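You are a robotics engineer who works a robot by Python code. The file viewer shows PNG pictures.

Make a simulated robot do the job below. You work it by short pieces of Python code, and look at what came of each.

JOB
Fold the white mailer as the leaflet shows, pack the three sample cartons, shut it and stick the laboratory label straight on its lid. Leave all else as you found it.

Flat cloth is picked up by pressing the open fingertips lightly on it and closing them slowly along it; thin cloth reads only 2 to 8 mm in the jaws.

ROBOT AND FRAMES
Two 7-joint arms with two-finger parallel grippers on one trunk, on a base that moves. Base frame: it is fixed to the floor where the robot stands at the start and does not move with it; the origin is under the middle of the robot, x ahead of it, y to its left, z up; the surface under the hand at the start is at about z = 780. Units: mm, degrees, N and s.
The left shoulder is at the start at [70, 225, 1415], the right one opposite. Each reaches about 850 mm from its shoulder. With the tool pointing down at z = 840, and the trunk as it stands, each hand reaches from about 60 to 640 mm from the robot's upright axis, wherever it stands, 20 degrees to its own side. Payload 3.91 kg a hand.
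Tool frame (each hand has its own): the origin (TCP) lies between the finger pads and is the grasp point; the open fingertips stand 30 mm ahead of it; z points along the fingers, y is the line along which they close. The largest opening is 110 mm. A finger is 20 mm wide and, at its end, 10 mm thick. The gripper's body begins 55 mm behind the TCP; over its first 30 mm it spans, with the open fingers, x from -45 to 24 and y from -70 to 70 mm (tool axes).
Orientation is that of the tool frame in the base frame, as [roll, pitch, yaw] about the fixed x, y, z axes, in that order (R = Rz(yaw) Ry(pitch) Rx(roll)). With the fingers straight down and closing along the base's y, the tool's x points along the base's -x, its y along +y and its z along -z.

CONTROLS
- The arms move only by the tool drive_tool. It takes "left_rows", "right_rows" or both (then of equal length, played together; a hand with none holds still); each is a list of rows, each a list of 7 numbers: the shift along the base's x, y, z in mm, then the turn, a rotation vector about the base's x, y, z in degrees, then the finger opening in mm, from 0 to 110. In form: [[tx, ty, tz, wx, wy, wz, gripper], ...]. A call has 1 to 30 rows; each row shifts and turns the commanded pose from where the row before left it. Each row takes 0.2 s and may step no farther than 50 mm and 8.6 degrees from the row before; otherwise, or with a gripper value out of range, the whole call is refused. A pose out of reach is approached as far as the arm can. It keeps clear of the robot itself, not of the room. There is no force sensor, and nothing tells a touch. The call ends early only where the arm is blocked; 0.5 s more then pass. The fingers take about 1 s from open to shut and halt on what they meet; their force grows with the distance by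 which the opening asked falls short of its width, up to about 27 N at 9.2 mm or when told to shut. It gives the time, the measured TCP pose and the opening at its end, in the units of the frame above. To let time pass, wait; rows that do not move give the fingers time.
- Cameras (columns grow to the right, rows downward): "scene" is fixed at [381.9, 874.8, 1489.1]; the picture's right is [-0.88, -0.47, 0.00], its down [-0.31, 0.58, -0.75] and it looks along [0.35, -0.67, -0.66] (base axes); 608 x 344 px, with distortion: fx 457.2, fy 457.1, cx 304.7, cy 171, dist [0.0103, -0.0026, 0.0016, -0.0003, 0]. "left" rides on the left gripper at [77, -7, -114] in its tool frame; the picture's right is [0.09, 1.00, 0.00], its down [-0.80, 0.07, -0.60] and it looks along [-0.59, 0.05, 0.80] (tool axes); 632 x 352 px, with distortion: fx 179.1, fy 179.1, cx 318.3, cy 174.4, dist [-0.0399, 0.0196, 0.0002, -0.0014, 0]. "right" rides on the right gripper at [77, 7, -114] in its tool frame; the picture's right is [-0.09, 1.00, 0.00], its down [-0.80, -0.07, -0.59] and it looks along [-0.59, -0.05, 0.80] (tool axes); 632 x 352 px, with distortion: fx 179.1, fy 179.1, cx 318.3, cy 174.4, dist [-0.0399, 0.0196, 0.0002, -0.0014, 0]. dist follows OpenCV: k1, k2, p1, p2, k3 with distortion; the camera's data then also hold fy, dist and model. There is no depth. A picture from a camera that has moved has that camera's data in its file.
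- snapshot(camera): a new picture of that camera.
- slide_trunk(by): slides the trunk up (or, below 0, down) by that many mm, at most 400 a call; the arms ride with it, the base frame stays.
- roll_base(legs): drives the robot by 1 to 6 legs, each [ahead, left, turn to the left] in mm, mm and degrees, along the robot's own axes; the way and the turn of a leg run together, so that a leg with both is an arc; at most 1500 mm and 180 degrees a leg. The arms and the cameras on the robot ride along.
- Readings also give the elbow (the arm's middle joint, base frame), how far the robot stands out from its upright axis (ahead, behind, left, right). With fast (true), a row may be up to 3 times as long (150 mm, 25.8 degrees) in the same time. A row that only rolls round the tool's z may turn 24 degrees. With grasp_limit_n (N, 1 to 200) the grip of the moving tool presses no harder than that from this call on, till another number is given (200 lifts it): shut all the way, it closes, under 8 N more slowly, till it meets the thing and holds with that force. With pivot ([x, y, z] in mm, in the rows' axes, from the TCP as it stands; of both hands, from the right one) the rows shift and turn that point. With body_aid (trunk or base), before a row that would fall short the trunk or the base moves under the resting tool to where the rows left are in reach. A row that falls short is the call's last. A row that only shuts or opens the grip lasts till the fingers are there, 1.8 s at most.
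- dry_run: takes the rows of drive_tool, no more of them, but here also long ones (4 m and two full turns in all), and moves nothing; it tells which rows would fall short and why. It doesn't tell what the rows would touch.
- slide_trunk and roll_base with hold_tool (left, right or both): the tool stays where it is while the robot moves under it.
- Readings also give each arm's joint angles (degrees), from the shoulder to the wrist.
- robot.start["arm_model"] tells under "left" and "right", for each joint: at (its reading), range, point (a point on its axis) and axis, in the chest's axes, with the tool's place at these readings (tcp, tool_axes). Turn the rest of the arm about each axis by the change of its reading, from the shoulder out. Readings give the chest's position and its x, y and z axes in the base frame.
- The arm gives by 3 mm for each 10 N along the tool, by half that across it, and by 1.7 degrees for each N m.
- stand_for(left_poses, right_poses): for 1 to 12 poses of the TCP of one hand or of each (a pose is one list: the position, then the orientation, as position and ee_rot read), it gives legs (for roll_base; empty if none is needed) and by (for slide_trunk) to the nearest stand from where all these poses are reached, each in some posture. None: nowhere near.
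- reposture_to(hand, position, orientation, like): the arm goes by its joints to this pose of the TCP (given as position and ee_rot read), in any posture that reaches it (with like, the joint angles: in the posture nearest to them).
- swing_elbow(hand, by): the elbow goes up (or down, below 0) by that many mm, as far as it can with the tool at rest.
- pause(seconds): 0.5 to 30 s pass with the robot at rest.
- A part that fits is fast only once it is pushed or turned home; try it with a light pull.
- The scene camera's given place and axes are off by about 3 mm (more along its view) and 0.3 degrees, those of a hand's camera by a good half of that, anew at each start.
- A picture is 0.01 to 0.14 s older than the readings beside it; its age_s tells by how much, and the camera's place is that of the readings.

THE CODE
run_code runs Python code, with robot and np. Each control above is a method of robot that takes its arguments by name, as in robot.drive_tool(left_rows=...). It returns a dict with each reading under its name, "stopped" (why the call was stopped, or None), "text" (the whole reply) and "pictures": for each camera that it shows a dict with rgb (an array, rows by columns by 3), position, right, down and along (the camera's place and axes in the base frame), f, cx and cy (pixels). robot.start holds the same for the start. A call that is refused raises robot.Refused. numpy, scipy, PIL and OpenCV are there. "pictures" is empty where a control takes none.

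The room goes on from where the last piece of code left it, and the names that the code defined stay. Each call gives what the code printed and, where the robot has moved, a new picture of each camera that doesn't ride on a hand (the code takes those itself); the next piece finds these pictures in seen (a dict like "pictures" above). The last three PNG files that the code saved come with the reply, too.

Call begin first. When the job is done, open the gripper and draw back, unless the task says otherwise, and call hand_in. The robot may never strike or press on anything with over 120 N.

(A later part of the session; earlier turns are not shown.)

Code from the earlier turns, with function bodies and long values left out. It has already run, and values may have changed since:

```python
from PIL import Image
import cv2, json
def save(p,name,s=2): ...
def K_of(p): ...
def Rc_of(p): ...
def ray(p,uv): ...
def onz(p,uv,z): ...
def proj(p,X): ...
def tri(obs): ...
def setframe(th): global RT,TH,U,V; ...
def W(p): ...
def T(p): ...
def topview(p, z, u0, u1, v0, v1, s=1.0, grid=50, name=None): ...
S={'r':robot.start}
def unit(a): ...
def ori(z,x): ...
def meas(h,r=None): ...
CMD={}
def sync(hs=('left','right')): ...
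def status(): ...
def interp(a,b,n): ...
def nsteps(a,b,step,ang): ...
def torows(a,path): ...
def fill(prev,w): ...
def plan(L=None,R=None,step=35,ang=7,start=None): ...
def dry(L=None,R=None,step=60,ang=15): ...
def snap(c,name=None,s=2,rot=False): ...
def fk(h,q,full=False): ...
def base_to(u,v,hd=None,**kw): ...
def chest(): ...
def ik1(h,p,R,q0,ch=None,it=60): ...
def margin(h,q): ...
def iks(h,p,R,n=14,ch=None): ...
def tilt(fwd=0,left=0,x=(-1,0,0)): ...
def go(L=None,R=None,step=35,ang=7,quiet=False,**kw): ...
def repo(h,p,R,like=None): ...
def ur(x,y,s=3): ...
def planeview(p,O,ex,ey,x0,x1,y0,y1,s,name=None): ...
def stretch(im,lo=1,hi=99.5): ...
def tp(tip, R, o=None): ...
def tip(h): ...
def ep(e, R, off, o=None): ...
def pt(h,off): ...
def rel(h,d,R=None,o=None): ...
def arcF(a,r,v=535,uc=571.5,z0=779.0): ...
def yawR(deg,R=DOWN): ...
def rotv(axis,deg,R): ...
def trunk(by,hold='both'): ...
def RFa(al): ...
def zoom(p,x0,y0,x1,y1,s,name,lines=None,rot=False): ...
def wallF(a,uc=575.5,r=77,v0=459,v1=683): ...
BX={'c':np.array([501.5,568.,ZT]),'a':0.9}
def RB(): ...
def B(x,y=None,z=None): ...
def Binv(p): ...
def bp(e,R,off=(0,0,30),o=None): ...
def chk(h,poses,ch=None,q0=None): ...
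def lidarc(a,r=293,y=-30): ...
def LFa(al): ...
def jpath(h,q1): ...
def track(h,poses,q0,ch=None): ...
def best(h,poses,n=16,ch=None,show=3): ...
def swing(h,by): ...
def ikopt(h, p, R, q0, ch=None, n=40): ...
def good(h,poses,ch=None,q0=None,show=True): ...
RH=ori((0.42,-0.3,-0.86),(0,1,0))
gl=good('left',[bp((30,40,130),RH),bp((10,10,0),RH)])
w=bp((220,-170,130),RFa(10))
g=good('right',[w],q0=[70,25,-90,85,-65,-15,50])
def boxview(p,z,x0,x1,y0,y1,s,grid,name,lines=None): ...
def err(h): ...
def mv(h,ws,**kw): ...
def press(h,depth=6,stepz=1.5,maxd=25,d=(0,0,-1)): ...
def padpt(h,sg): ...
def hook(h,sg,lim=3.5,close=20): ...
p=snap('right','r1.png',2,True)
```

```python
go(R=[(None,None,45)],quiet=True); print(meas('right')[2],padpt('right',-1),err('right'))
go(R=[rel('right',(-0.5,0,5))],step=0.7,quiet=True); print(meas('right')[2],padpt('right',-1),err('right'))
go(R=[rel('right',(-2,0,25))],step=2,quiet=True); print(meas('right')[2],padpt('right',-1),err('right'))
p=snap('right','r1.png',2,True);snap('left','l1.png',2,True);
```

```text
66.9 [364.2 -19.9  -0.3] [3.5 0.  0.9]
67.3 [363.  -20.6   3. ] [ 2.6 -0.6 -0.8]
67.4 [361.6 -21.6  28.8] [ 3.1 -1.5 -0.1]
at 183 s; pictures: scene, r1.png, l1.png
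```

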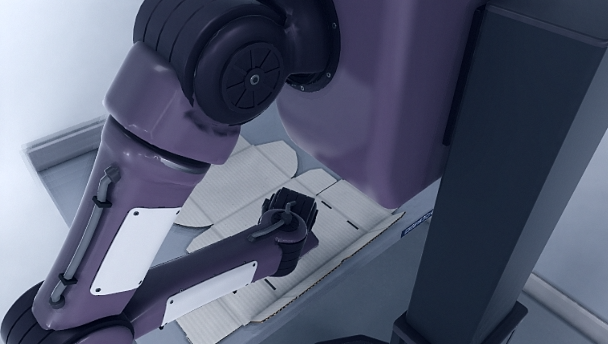

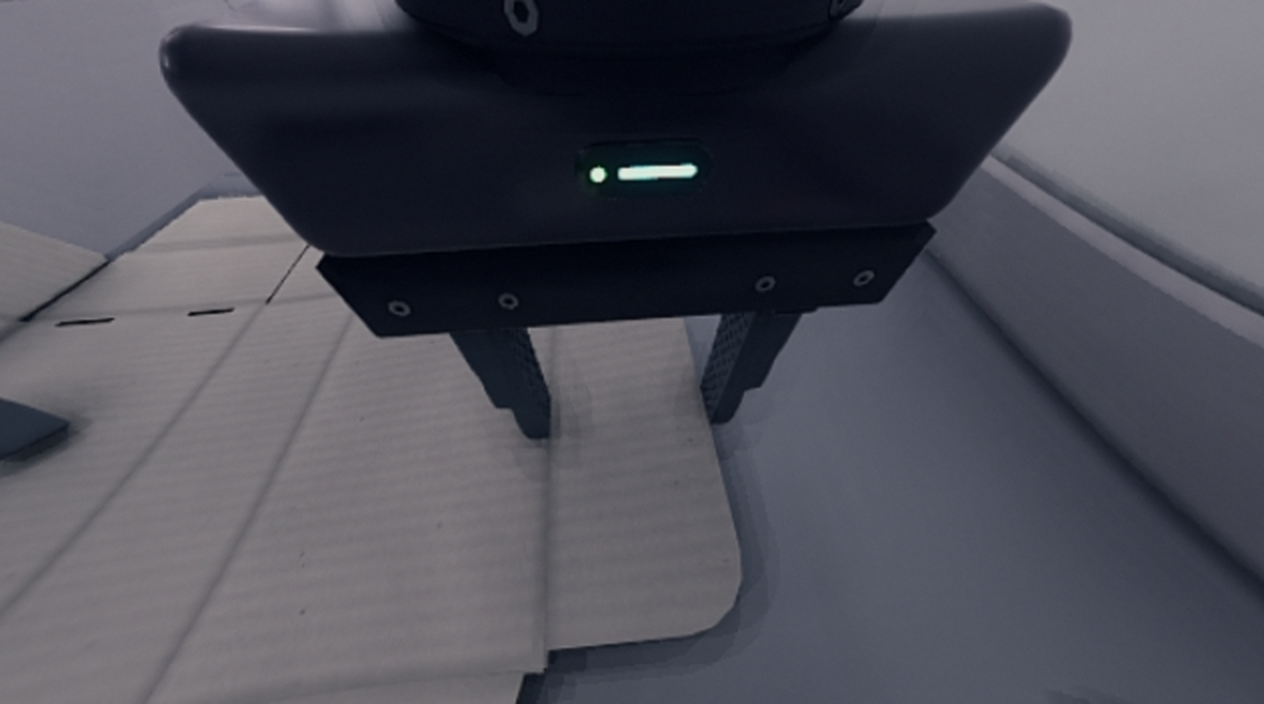

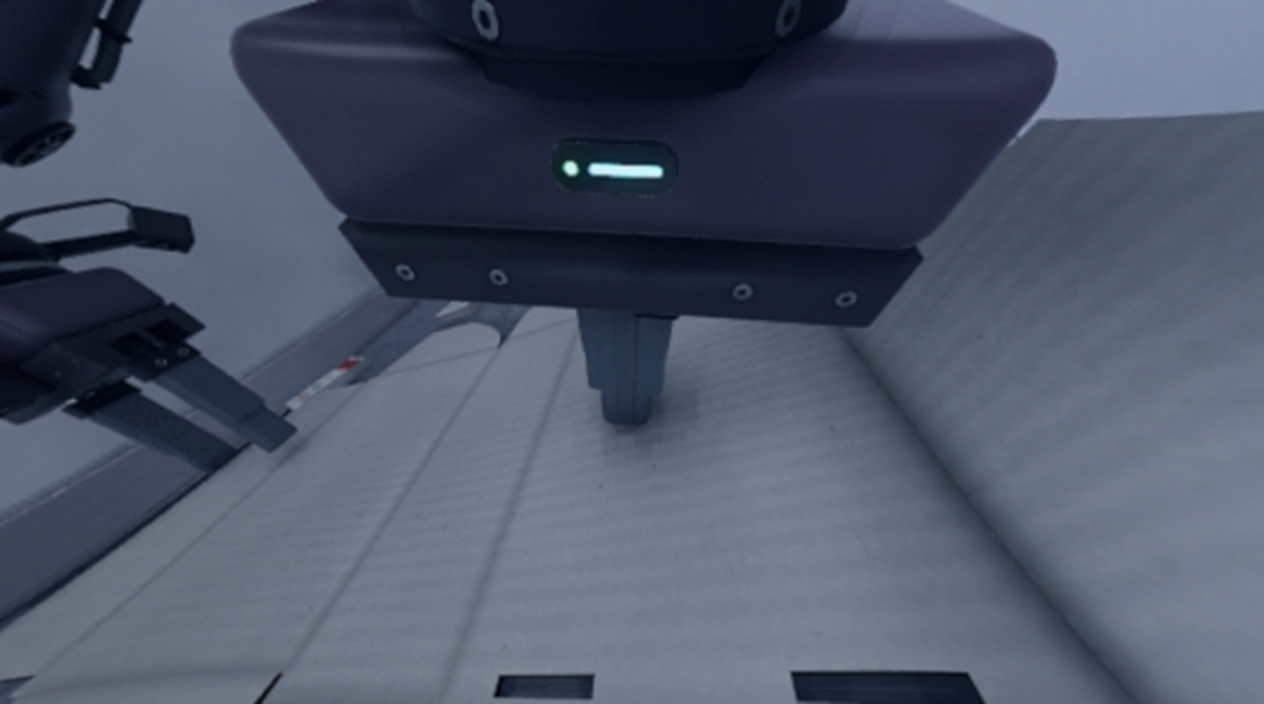

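```python
PADL=(0,-33.6,30)
def lidp(a,r,al,y=-20): a=np.radians(a); return bp((72+r*np.cos(a),y,1+r*np.sin(a)),RFa(al),PADL)
print(Binv(CMD['right'][0]+CMD['right'][1]@np.array(PADL)))
for a,r,al in ((10,287,-5),(15,286.5,-7),(20,286,-9),(25,285,-10)):
    go(R=[lidp(a,r,al)],step=4,ang=1,quiet=True,grasp_limit_n=2.2); print(a,meas('right')[2],padpt('right',-1),err('right'))
p=snap('right','r1.png',2,True);snap('left','l1.png',2,True);
```

```text
[358.1 -20.   28.6]
10 67.3 [357.4 -20.5  52.2] [ 2.4 -0.5  1. ]
15 58.9 [346.1 -21.2  75.6] [ 1.7 -1.1  0.1]
20 42.6 [329.  -20.3 100.9] [ 0.4 -0.5  0.2]
STOPPED None
["right hand out of reach, approached as far as the arm can: row 2 (row 2: the arm would meet the robot's body; short by 4.0 mm and 0.0 degrees)"]
left p [506.8 588.4 811.8] err [-1.8  1.3  5.1] rot [-0.3 -0.1 -0.2] z [0.42, -0.3, -0.85] x [0.12, 0.95, -0.27] o 0.1 
   q [2.4, 42.7, -85.2, 116.2, 29.9, -49.9, -32.7] elb [ 359.5  970.6 1087.7]
right p [815.3 551.6 914.4] err [ 11.1  -1.1 -22.9] rot [-0.2 -0.8  0.1] z [-0.16, -0.01, -0.99] x [0.02, -1.0, 0.0] o 46.0 
   q [51.7, -14.5, -3.7, 28.6, -84.2, -94.0, 7.5] elb [ 582.9  407.8 1157.7]
t 193.0 stopped None chest [ 276.9  559.6 1322.1]
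Traceback (most recent call last):
  File "code40", line 6, in <module>
    go(R=[lidp(a,r,al)],step=4,ang=1,quiet=True,grasp_limit_n=2.2); print(a,meas('right')[2],padpt('right',-1),err('right'))
    ~~^^^^^^^^^^^^^^^^^^^^^^^^^^^^^^^^^^^^^^^^^^^^^^^^^^^^^^^^^^^^
  File "code6", line 38, in go
    print('STOPPED',r['stopped']); print([l for l in r['text'].split('\n') if 'reach' in l or 'short' in l or 'block' in l]); status(); sync(list(paths)); raise RuntimeError('stopped')
                                                                                                                                                           ^^^^^^^^^^^^^^^^^^^^^^^^^^^^^
RuntimeError: stopped
at 193 s; pictures: scene
```

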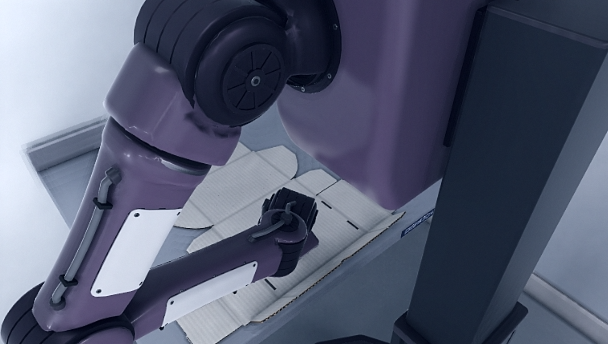

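```python
p=snap('right','r1.png',2,True);snap('left','l1.png',2,True);
```

```text
at 193 s; pictures: r1.png, l1.png
```

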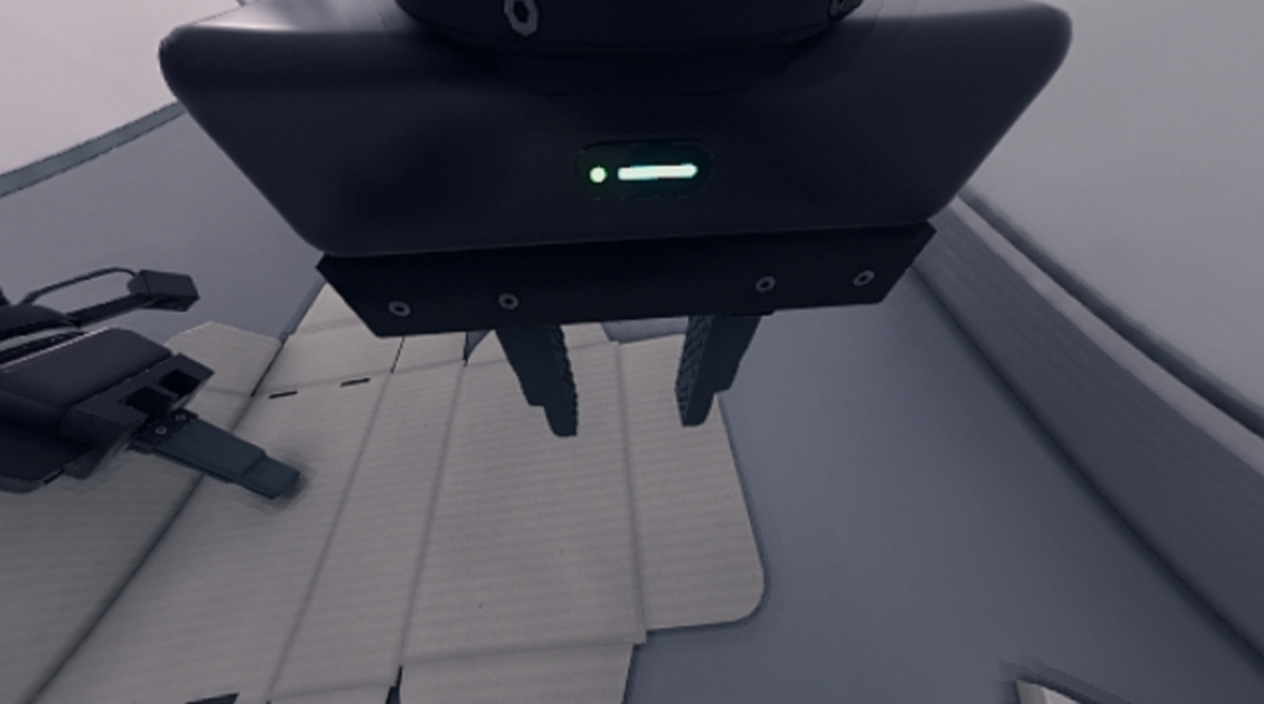

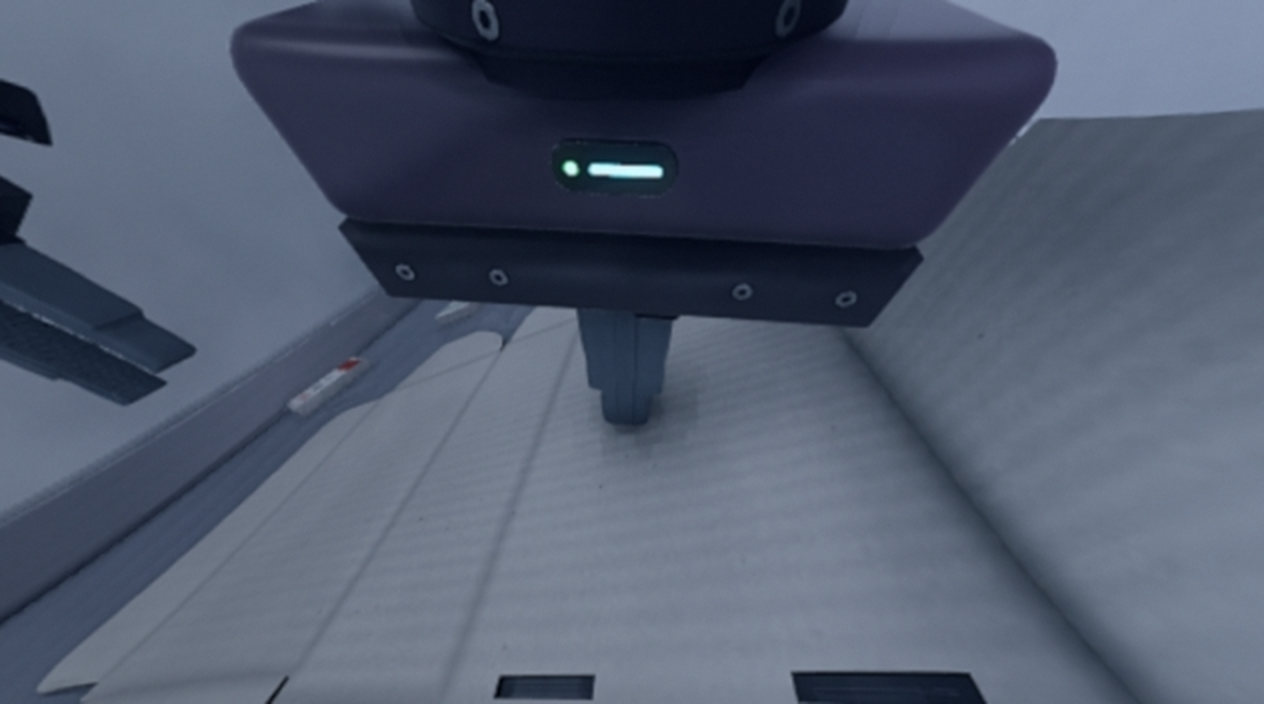

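```python
go(L=[rel('left',(0,0,10)),rel('left',(20,30,70))],quiet=True)
go(R=[rel('right',(-10,0,0))],quiet=True,grasp_limit_n=200)
r=robot.slide_trunk(by=100); S['r']=r; sync()
base_to(100,557)
status()
```

```text
STOPPED None
["right hand out of reach, approached as far as the arm can: row 1 (row 1: the arm would meet the robot's body; short by 9.0 mm and 0.0 degrees)"]
left p [529.3 617.7 876.4] err [ 0.6  0.6 -0.3] rot [-0.1  0.  -0.3] z [0.42, -0.3, -0.86] x [0.12, 0.96, -0.27] o 0.1 
   q [3.0, 52.4, -78.6, 129.6, 21.0, -55.8, -27.7] elb [ 358.9 1011.1 1126.4]
right p [812.6 552.3 914.1] err [ 7.3  0.7 -0.3] rot [ 0.4 -0.1  0. ] z [-0.16, 0.0, -0.99] x [0.02, -1.0, -0.0] o 44.9 
   q [50.3, -15.0, -1.6, 30.4, -85.2, -96.2, 7.6] elb [ 580.4  409.6 1152.9]
t 197.2 stopped None chest [ 278.6  559.  1323. ]
Traceback (most recent call last):
  File "code42", line 3, in <module>
    go(R=[rel('right',(-10,0,0))],quiet=True,grasp_limit_n=200)
    ~~^^^^^^^^^^^^^^^^^^^^^^^^^^^^^^^^^^^^^^^^^^^^^^^^^^^^^^^^^
  File "code6", line 38, in go
    print('STOPPED',r['stopped']); print([l for l in r['text'].split('\n') if 'reach' in l or 'short' in l or 'block' in l]); status(); sync(list(paths)); raise RuntimeError('stopped')
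                                                                                                                                                           ^^^^^^^^^^^^^^^^^^^^^^^^^^^^^
RuntimeError: stopped
at 197 s; pictures: scene
```

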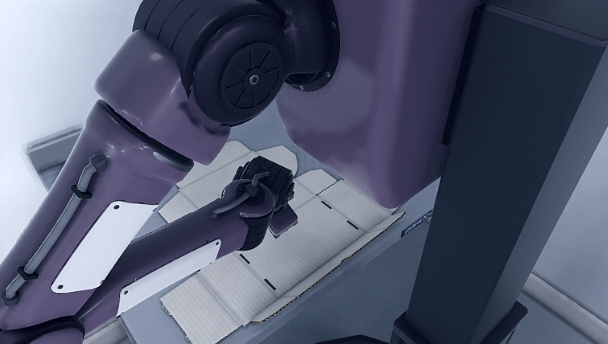

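```python
r=robot.slide_trunk(by=100); S['r']=r; sync()
base_to(90,557)
status()
w=bp((-60,-200,150),tilt(35)); g=good('right',[w,bp((-150,-45,35),tilt(35)),bp((-50,-45,50),tilt(35))],q0=[10,30,-30,90,-20,-50,50]); jpath('right',g[0][1])
```

```text
base [ 86.3 555.5] -21.5 None
left p [344.6 616.2 882.1] err [0. 0. 0.] rot [0. 0. 0.] z [0.42, -0.3, -0.86] x [0.13, 0.95, -0.27] o 0.1 
   q [3.4, 52.7, -79.1, 130.0, 21.4, -56.1, -27.8] elb [ 179.  1008.4 1129. ]
right p [629.9 549.9 919.7] err [0. 0. 0.] rot [0. 0. 0.] z [-0.16, 0.0, -0.99] x [0.01, -1.0, -0.0] o 44.9 
   q [50.8, -15.0, -1.2, 29.9, -85.5, -96.4, 7.9] elb [ 394.1  406.4 1158.4]
t 200.2 stopped None chest [  93.2  559.  1328. ]
right 5 [ 21.  74. -73. 139.  -7. -64.  90.]
right 2 [  53.   23. -126.  116.  -16.  -86.  137.]
right 26 [-16.  11. -54. 108.  58. -49.  -6.]
[[ 622.4  548.3  893.7  394.4  408.1 1160.8]
 [ 696.9  415.2  903.6  385.5  335.9 1133.7]
 [ 729.2  325.   933.5  361.3  263.2 1119.7]
 [ 722.1  291.9  955.8  325.4  194.4 1121.9]
 [ 671.5  303.5  952.4  282.5  133.3 1142.2]
 [ 574.3  334.5  933.1  237.8   84.  1180.6]
 [ 444.6  366.9  930.5  196.3   49.9 1235.2]]
at 200 s; pictures: scene
```

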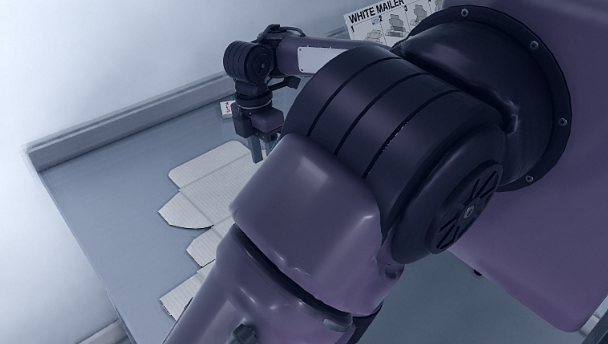

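```python
print(r['text'])
go(L=[rel('left',(30,40,50))])
snap('left','l1.png',2,True);snap('right','r1.png',2,True);
```

```text
time_s: 198.1
left_position: [715.3, 386.8, 882.8]
left_ee_rot: [152.9, 15.7, 61.8]
left_opening: 0.1
left_joint angles: [3.4, 52.8, -79.2, 130.3, 21.5, -56.2, -27.8]
left_elbow: [700.0, 812.2, 1126.5]
right_position: [957.9, 224.0, 920.9]
right_ee_rot: [170.9, 0.2, -110.0]
right_opening: 44.9
right_joint angles: [50.9, -15.1, -1.1, 29.7, -85.9, -96.5, 8.2]
right_elbow: [685.5, 172.9, 1160.1]
trunk travel left (down, up): [-822.0, 118.0]
robot x, y, heading: [454.6, 424.3, -20.9]
stands out: [629.0, 265.0, 522.0, 291.0]
chest position: [460.7, 422.1, 1326.4]
chest axes: [[0.9317, -0.3633, -0.0038], [0.3633, 0.9317, -0.0013], [0.004, -0.0002, 1.0]]
stopped: the arm was blocked (arm near the robot's body); the commanded pose is now the measured one
left p [375.6 657.2 933.7] err [1.1 1.  1.6] rot [ 0.   0.1 -0. ] z [0.42, -0.3, -0.86] x [0.13, 0.95, -0.27] o 0.1 
   q [3.0, 64.0, -60.6, 139.2, -12.1, -55.7, 0.0] elb [ 185.6 1043.  1182.5]
right p [630.4 549.7 919.5] err [ 0.5 -0.2 -0.2] rot [ 0.1 -0.2  0.1] z [-0.16, 0.0, -0.99] x [0.01, -1.0, -0.0] o 44.9 
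   q [50.8, -15.0, -1.1, 29.9, -85.8, -96.5, 8.0] elb [ 394.1  406.4 1158.4]
t 201.3 stopped None chest [  94.   559.9 1328.2]
at 201 s; pictures: scene, l1.png, r1.png
```

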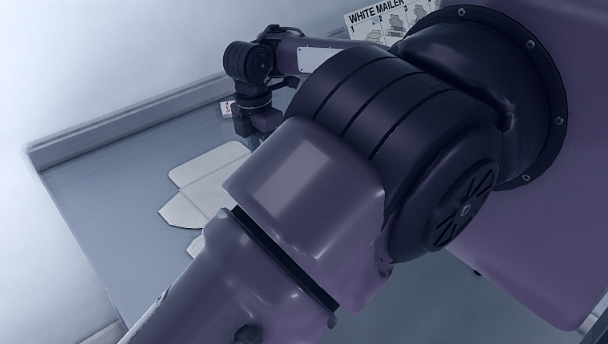

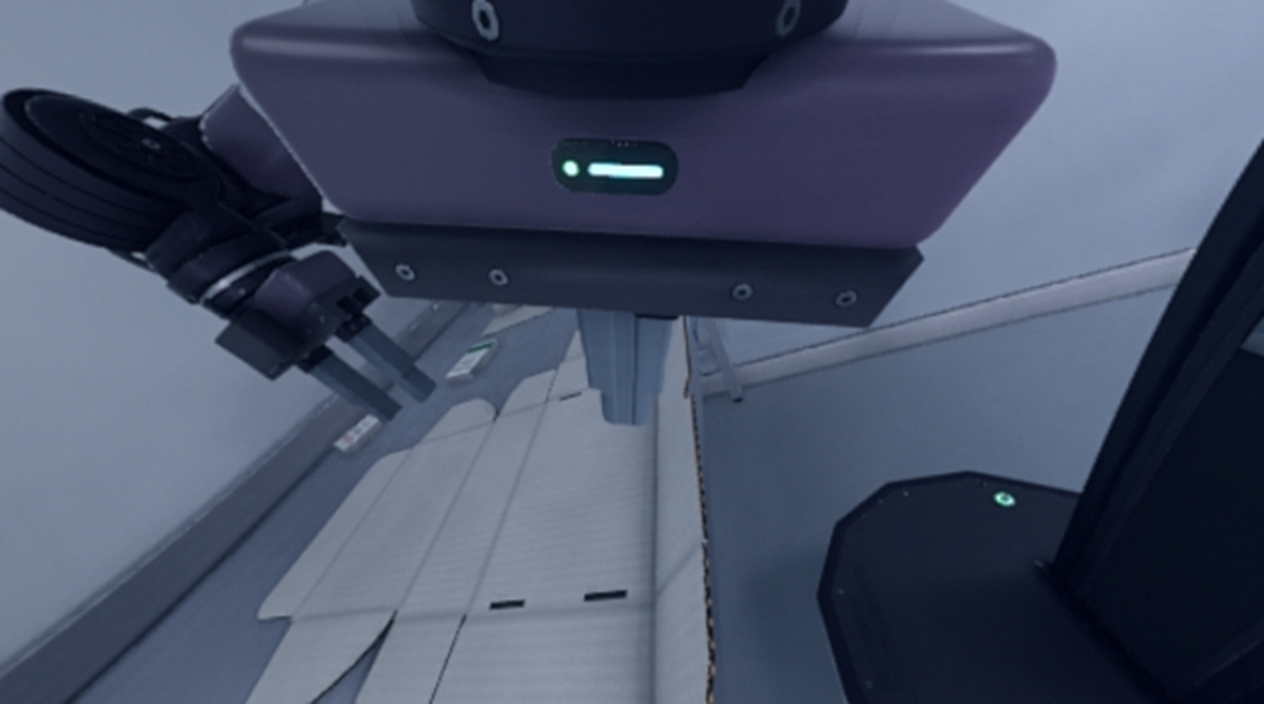

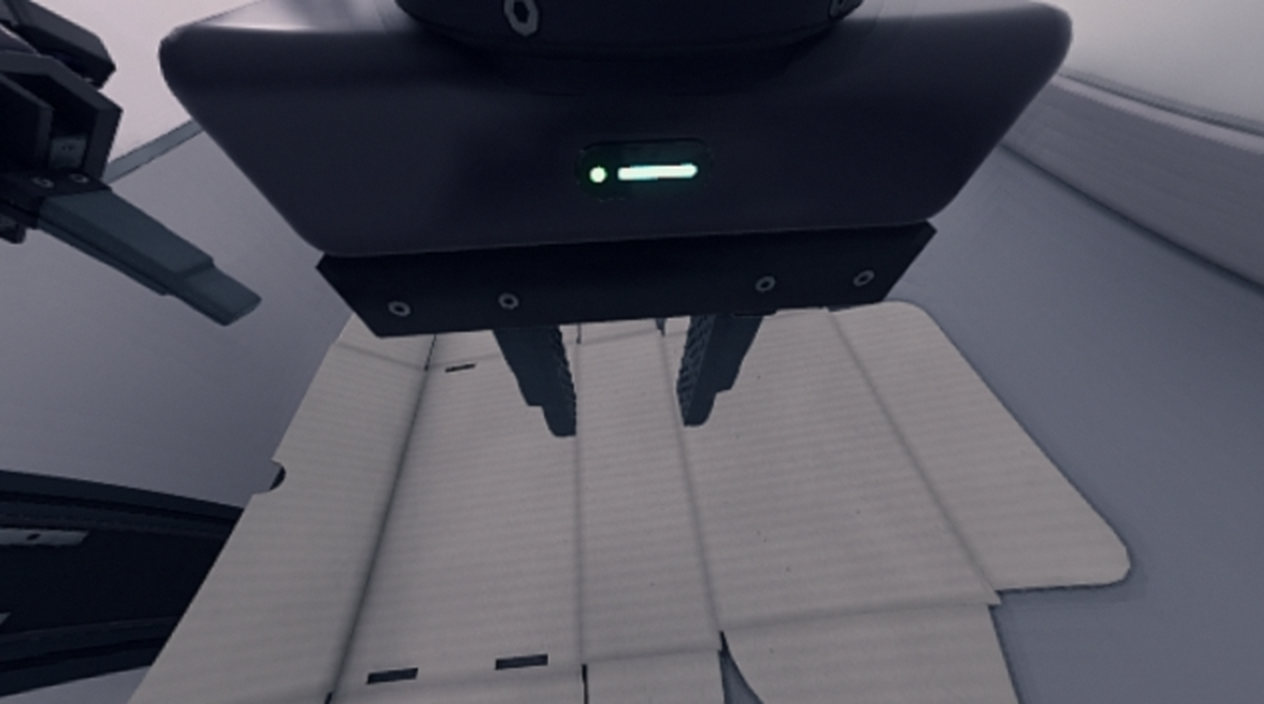

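```python
w=((560,380,930),RFa(25),0)
dry(R=[w])
go(R=[w])
def trunk(by,hold=None):
    kw={'hold_tool':hold} if hold else {}
    r=robot.slide_trunk(by=by,**kw); S['r']=r; sync(); print('trunk',r['chest position'][2],r['stopped']); 
    if r['stopped']: raise RuntimeError(r['stopped'])
    return r
trunk(100)
status()
```

```text
right hand would fall short: row 1, 2, 3, 4 (row 1: the arm would meet the robot's body; short by 46.0 mm and 9.0 degrees; another posture of the arm reaches the last pose; with body_aid the robot looks for a place from which the rows are in reach)
STOPPED None
["right hand out of reach, approached as far as the arm can: row 1 (row 1: the arm would meet the robot's body; short by 30.0 mm and 6.0 degrees)"]
left p [376.  656.9 933.5] err [1.4 0.7 1.4] rot [ 0.1 -0.   0. ] z [0.42, -0.3, -0.86] x [0.13, 0.95, -0.27] o 0.1 
   q [3.0, 63.9, -60.6, 139.1, -12.1, -55.7, 0.0] elb [ 185.6 1043.  1182.5]
right p [630.9 549.6 920.8] err [ 70.9 169.6  -9.2] rot [-0.2 34.1  0.6] z [-0.16, -0.0, -0.99] x [0.01, -1.0, 0.0] o 0.0 
   q [51.0, -15.0, -1.4, 29.6, -85.0, -96.3, 7.5] elb [ 395.6  409.7 1161. ]
t 202.3 stopped None chest [  93.9  559.7 1328.2]
Traceback (most recent call last):
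  File "code45", line 4, in <module>
    go(R=[w])
    ~~^^^^^^^
  File "code6", line 38, in go
    print('STOPPED',r['stopped']); print([l for l in r['text'].split('\n') if 'reach' in l or 'short' in l or 'block' in l]); status(); sync(list(paths)); raise RuntimeError('stopped')
                                                                                                                                                           ^^^^^^^^^^^^^^^^^^^^^^^^^^^^^
RuntimeError: stopped
at 202 s; pictures: scene
```

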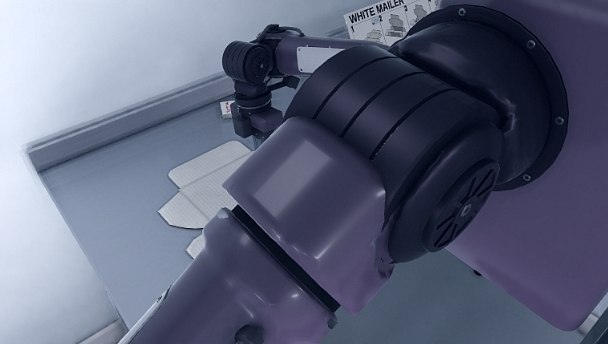

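```python
w=((570,430,920),RFa(15)); g=good('right',[w],q0=[40,15,-40,60,-65,-60,20]); jpath('right',g[0][1])
repo('right',w[0],w[1],g[0][1])
trunk(100)
```

```text
right 26 [  86.   33. -114.  100.  -58.  -21.   64.]
[[ 623.3  549.1  893.7  395.7  408.9 1161.7]
 [ 717.9  515.2  966.2  416.2  374.3 1181.5]
 [ 769.4  512.5 1032.2  430.7  338.4 1203.9]
 [ 778.   526.  1059.2  438.6  301.1 1227.9]
 [ 749.   528.7 1032.9  439.3  262.6 1252.7]
 [ 683.8  497.4  965.7  432.1  223.3 1277.2]
 [ 577.8  429.9  891.   416.7  184.4 1300.4]]
left p [375.8 656.1 932.9] err [ 1.3 -0.1  0.8] rot [ 0.2 -0.   0. ] z [0.42, -0.3, -0.86] x [0.13, 0.96, -0.27] o 0.1 
   q [3.0, 64.0, -60.7, 139.0, -12.0, -55.5, -0.1] elb [ 182.1 1046.1 1179.5]
right p [570.9 431.4 920.2] err [0.9 1.4 0.2] rot [0.2 0.2 0.2] z [0.26, 0.0, -0.97] x [0.0, -1.0, -0.0] o 0.0 
   q [83.4, 33.7, -110.3, 100.3, -60.3, -22.9, 62.8] elb [ 412.7  177.9 1291.7]
t 206.5 stopped None chest [  93.6  558.  1328.6]
left p [375.1 656.3 932.2] err [0. 0. 0.] rot [0. 0. 0.] z [0.42, -0.3, -0.86] x [0.13, 0.96, -0.27] o 0.1 
   q [1.3, 56.0, -69.9, 121.6, 6.6, -45.5, -16.8] elb [ 176.2 1018.9 1240.7]
right p [569.1 429.5 919.7] err [0. 0. 0.] rot [0. 0. 0.] z [0.26, 0.0, -0.97] x [0.0, -1.0, -0.0] o 0.0 
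   q [73.6, 28.2, -116.0, 87.3, -46.6, -25.3, 54.8] elb [ 414.5  203.2 1338. ]
t 208.7 stopped None chest [  94.8  558.6 1424.9]
at 209 s; pictures: scene
```

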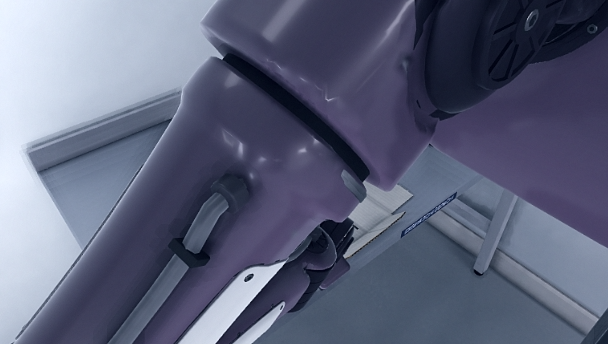

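```python
def trunk(by,hold=None):
    kw={'hold_tool':hold} if hold else {}
    r=robot.slide_trunk(by=by,**kw); S['r']=r; sync(); print('trunk',r['chest position'][2],r['stopped'])
    if r['stopped']: raise RuntimeError(r['stopped'])
    return r
ANG=dict(F=53,K=0,lid=0,tuck=0,FL=0,FR=0,KL=0,KR=0,DL=0,DR=0,SL=0,SR=0,BL=0,BR=0,IL=0,IR=0)
def frames(A=None):
    A={**ANG,**(A or {})}; F={}
    def child(par,o,d,t,a):  # origin, outward dir d, along-crease t in the parent's (d,t,n) coords
        O,D,Tt,N=par; M=np.c_[D,Tt,N]; o=O+M@np.array(o,float); d=M@np.array(d,float); t=M@np.array(t,float); a=np.radians(a)
        return (o,d*np.cos(a)+N*np.sin(a),t,N*np.cos(a)-d*np.sin(a))
    b=(np.array([0,0,1.]),np.array([1.,0,0]),np.array([0,1.,0]),np.array([0,0,1.])); F['base']=b
    F['F']=child(b,(-74,0,0),(-1,0,0),(0,1,0),A['F']); F['K']=child(b,(74,0,0),(1,0,0),(0,1,0),A['K'])
    F['lid']=child(F['K'],(77,0,0),(1,0,0),(0,1,0),A['lid']); F['tuck']=child(F['lid'],(144,0,0),(1,0,0),(0,1,0),A['tuck'])
    for s,n in ((1,'L'),(-1,'R')):
        F['F'+n]=child(F['F'],(0,112*s,0),(0,s,0),(1,0,0),A['F'+n]); F['K'+n]=child(F['K'],(0,112*s,0),(0,s,0),(1,0,0),A['K'+n])
        F['D'+n]=child(F['lid'],(0,105*s,0),(0,s,0),(1,0,0),A['D'+n])
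        F['S'+n]=child(b,(0,115.5*s,0),(0,s,0),(1,0,0),A['S'+n]); F['B'+n]=child(F['S'+n],(77,0,0),(1,0,0),(0,1,0),A['B'+n]); F['I'+n]=child(F['B'+n],(7,0,0),(1,0,0),(0,1,0),A['I'+n])
    return F
EAR=[(0,2),(70,2),(70,59),(48,72),(0,75)]
POLY={'base':[(-74,-115.5),(-74,115.5),(74,115.5),(74,-115.5)],'F':[(0,-112),(78,-112),(78,112),(0,112)],'K':[(0,-112),(77,-112),(77,112),(0,112)],
'lid':[(0,-105),(144,-105),(144,105),(0,105)],'tuck':[(0,-100),(55,-100),(71,-84),(71,84),(55,100),(0,100)]}
for n in 'LR':
    POLY['F'+n]=EAR;POLY['K'+n]=EAR;POLY['D'+n]=[(0,2),(20,7),(45,28),(68,60),(68,114),(0,139)]
    POLY['S'+n]=[(0,-75),(77,-75),(77,75),(0,75)];POLY['B'+n]=[(0,-71),(7,-71),(7,71),(0,71)];POLY['I'+n]=[(0,-71),(74,-69),(74,69),(0,71)]
def PP(name,d,t,n=0,A=None):
    O,D,Tt,N=frames(A)[name]; return O+D*d+Tt*t+N*n
def wire(A=None,only=None):
    F=frames(A); L=[]
    for k,P in POLY.items():
        if only and k not in only: continue
        O,D,Tt,N=F[k]; L.append(B(np.array([O+D*a+Tt*b for a,b in P+P[:1]])))
    if not only or 'base' in only:
        for s in (1,-1):
            for x in (-54,24): L.append(B(np.array([(x,109*s,2),(x+30,109*s,2)])))
    return L
def show(c,name,A=None,only=None,s=2.5,box=None,p=None,draw=True):
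    p=p or snap(c); H,Wd=p['rgb'].shape[:2]
    box=box or (0,0,Wd,H)
    zoom(p,*box,s,name,wire(A,only) if draw else None,rot=(c!='scene')); return p
RHL=ori((0.1,-0.42,-0.9),(0,1,0))
go(L=[bp((0,110,120),RHL),bp((45,70,20),RHL)],R=[bp((-40,-120,130),RFa(25)),bp((-140,-60,110),RFa(25))])
pr=show('right','r1.png');pl=show('left','l1.png')
```

```text
left p [541.2 650.6 827.5] err [-1.  -0.7 -0. ] rot [-0.1 -0.   0.1] z [0.11, -0.42, -0.9] x [0.03, 0.91, -0.42] o 0.1 
   q [26.7, 28.8, -57.8, 66.8, -44.9, -18.0, 2.9] elb [ 295.2  910.8 1188.7]
right p [350.9 503.8 917.6] err [ 1.1 -1.8 -0.1] rot [-0.3 -0.1 -0.3] z [0.42, -0.0, -0.91] x [0.01, -1.0, 0.01] o 0.0 
   q [52.2, 23.7, -115.7, 111.6, -53.6, -71.9, 75.3] elb [ 372.8  228.2 1244.8]
t 211.2 stopped None chest [  94.4  558.5 1427.1]
at 211 s; pictures: scene, r1.png, l1.png
```

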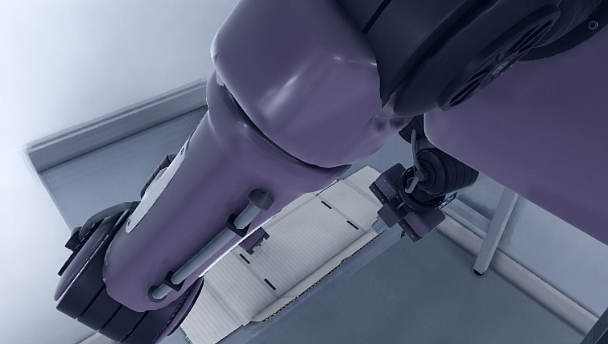

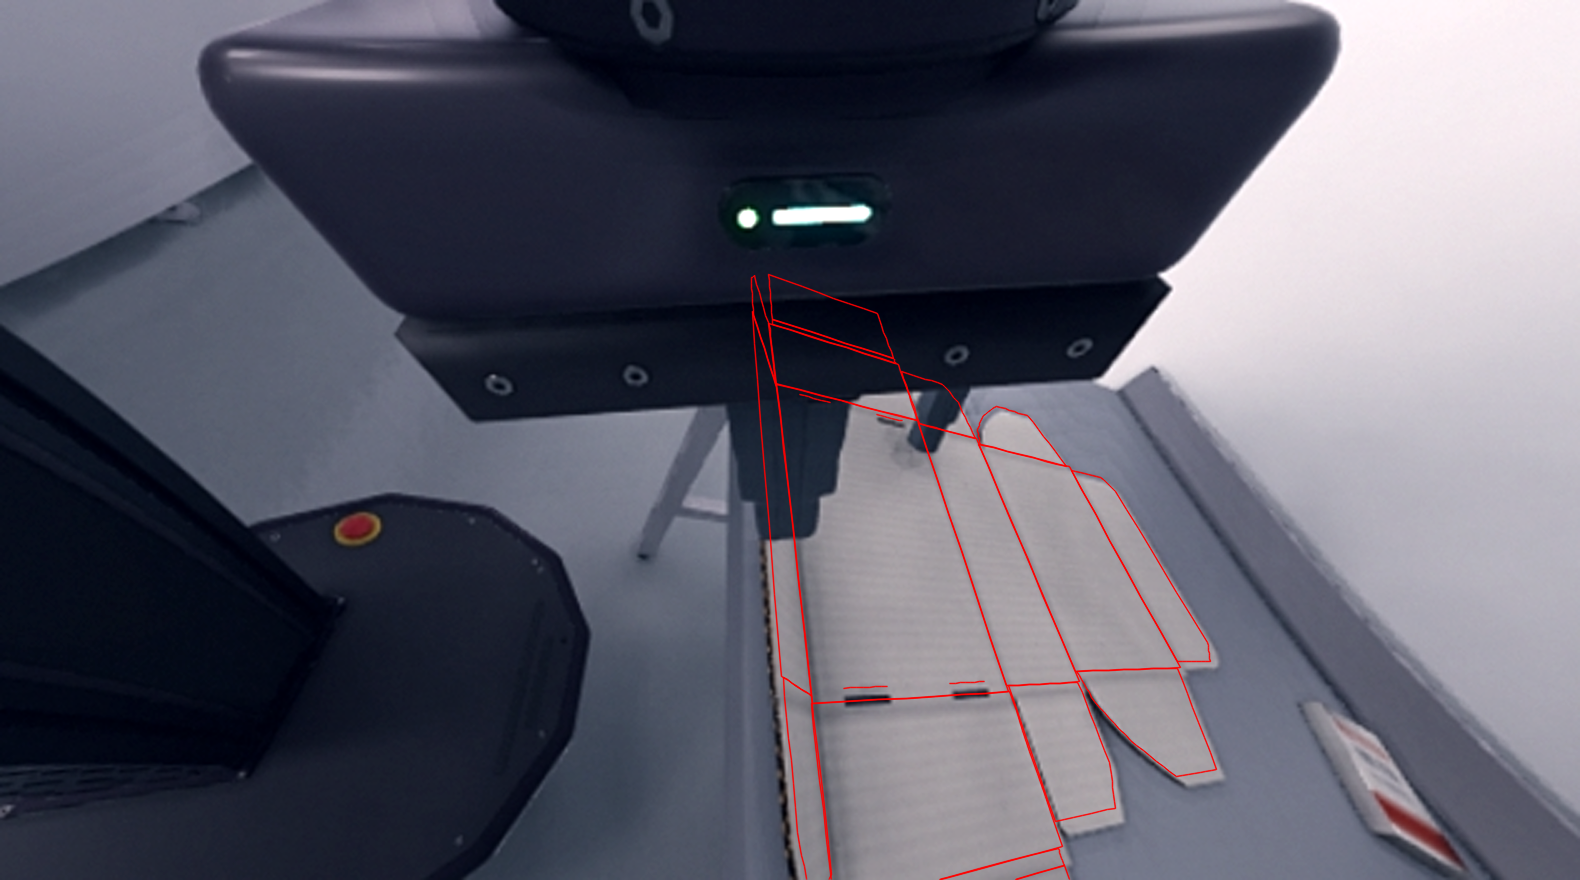

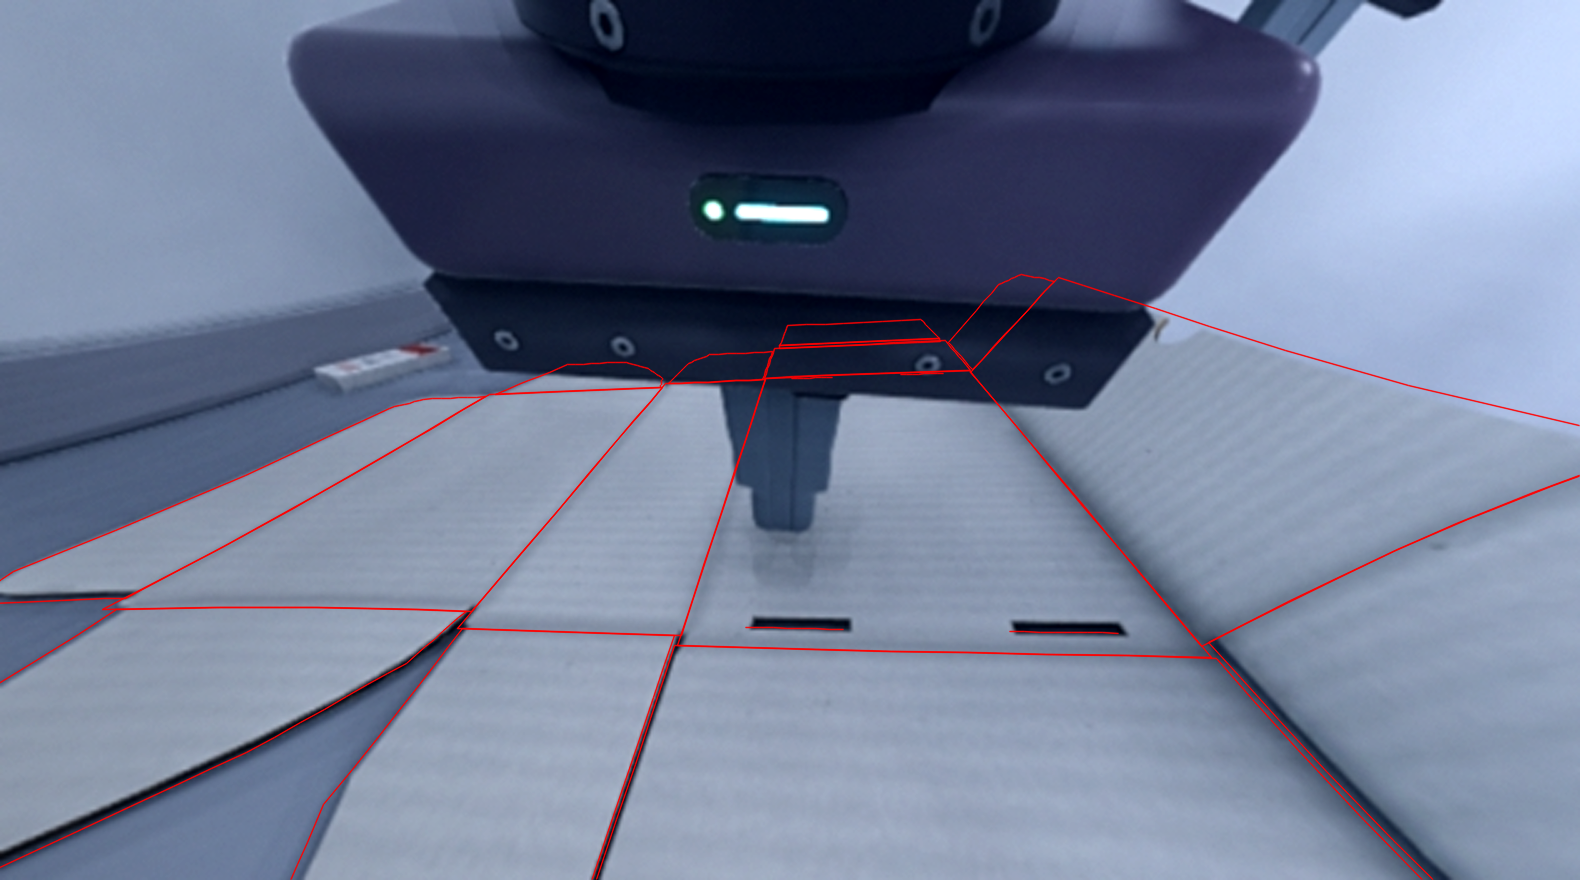

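```python
def fw(a,r,y=-45,n=-1.0): return PP('F',r,y,n,{'F':a})
RP=RFa(25); CP=(0,-10,30)
go(L=[bp((45,70,10),RHL)],R=[bp((-150,-45,40),RP,CP)],quiet=True)
press('left',5)
go(R=[bp(fw(a,56),RP,CP) for a in (45,55,65,75,85,95,103,110)],step=8,quiet=True)
print(Binv(pt('right',CP)),fw(110,56))
pl=show('left','l0.png',{'F':110},['F','FL','base'])
go(R=[bp(fw(a,56),RP,CP) for a in (95,80,65)],step=10,quiet=True)
pl=show('left','l1.png',{'F':90},['F','FL','base'])
```

```text
press left moved 9.0 lag 4.9 tip [45.6 70.9  5.8]
[-57.5 -45.8  53.5] [-55.8 -45.   54. ]
at 221 s; pictures: scene, l0.png, l1.png
```

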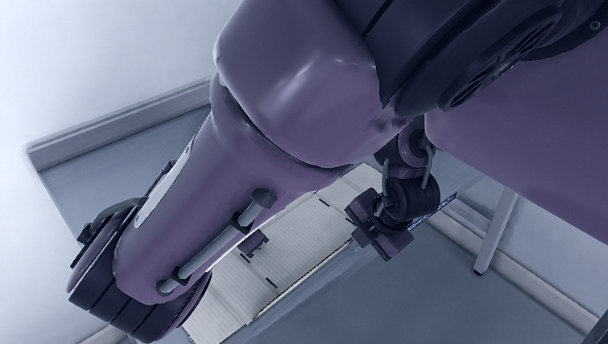

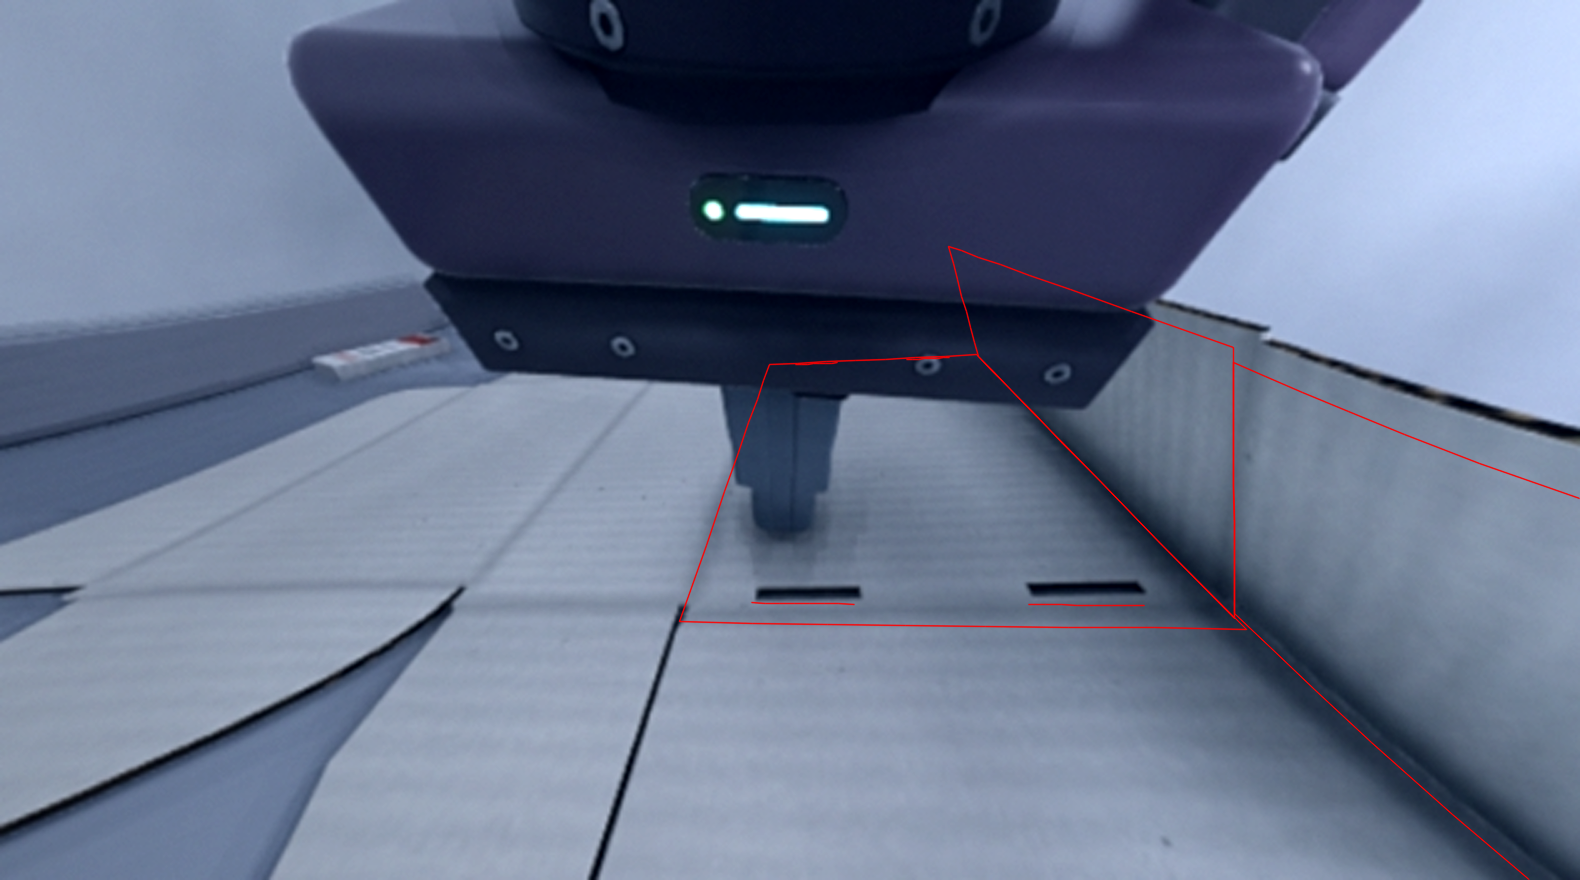

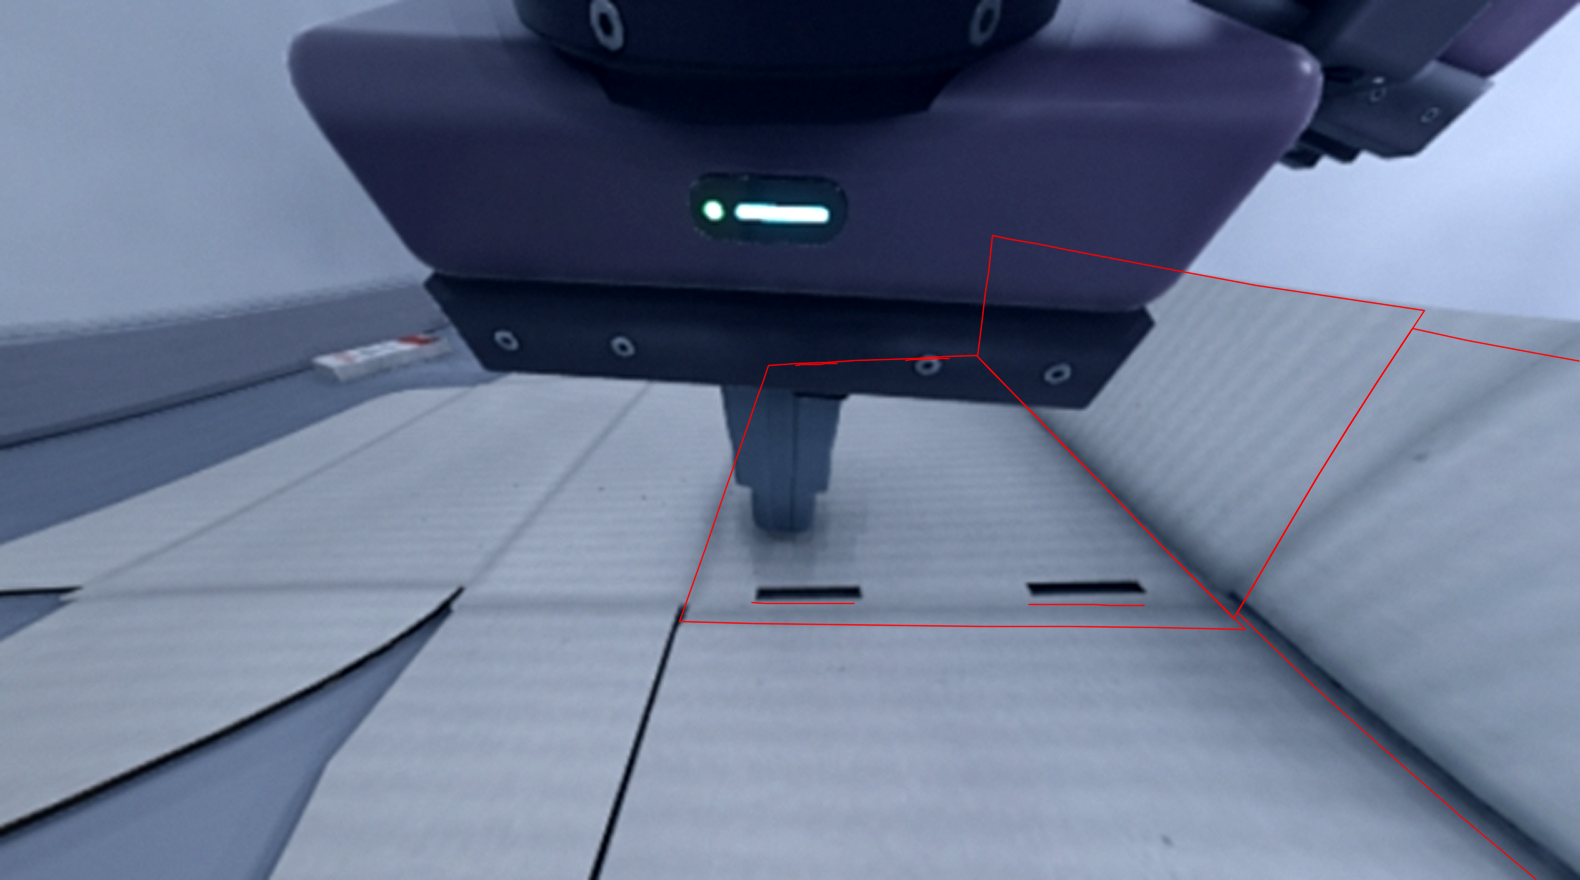

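```python
from scipy.optimize import least_squares
def fit(obs,angs=(),pose=True,apply=True):
    # obs: (pic, uv_raw, panel, (d,t)) point   or (pic, uv_raw, panel, (d,t),(d2,t2)) on-line
    c0=BX['c'].copy();a0=BX['a']
    def f(x):
        if pose: BX['c']=c0+[x[0],x[1],0];BX['a']=a0+x[2]
        A=dict(zip(angs,x[3:])); F=frames(A); res=[]
        for o in obs:
            O,D,Tt,N=F[o[2]]; P=[W(B(O+D*q[0]+Tt*q[1]+N*(q[2] if len(q)>2 else 0))) for q in o[3:]]
            if len(P)==1: res+=list(proj(o[0],P[0])[0]-o[1])
            else:
                c=np.array(o[0]['position']); n=unit(np.cross(P[0]-c,P[1]-c)); res.append(o[0]['f']*float(ray(o[0],o[1])[0]@n))
        return np.r_[res,x[:3]*0.01,(x[3:]-[ANG[k] for k in angs])*0.002]
    s=least_squares(f,np.r_[0,0,0,[ANG[k] for k in angs]].astype(float)); r=f(s.x)
    print('c',BX['c'],'a',round(BX['a'],2),{k:round(v,1) for k,v in zip(angs,s.x[3:])},'res',r[:-3-len(angs)])
    if apply: ANG.update(dict(zip(angs,s.x[3:])))
    else: BX['c']=c0;BX['a']=a0
u25=lambda x,y: np.array(ur(x,y,2.5))
fit([(pl,u25(757,594),'base',(54,109,1)),(pl,u25(860,593),'base',(24,109,1)),(pl,u25(1030,589),'base',(-24,109,1)),(pl,u25(1143,588),'base',(-54,109,1)),(pl,u25(462,591),'base',(151,106,1)),
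(pl,u25(1424,310),'F',(78,0),(78,100)),(pl,u25(1420,440),'F',(0,112,1),(78,112,1))],['F'])
show('left','l1.png',None,['F','FL','base'],p=pl);
pr=show('right','r1.png',None,['F','FR','base'])
```

```text
c [503.2 563.9 780.5] a 2.91 {'F': np.float64(64.8)} res [-0.7 -1.  -0.1 -0.7  0.4 -0.6  1.8  0.1 -1.5 -0.5  0.9 -0.5]
at 221 s; pictures: l1.png, r1.png
```

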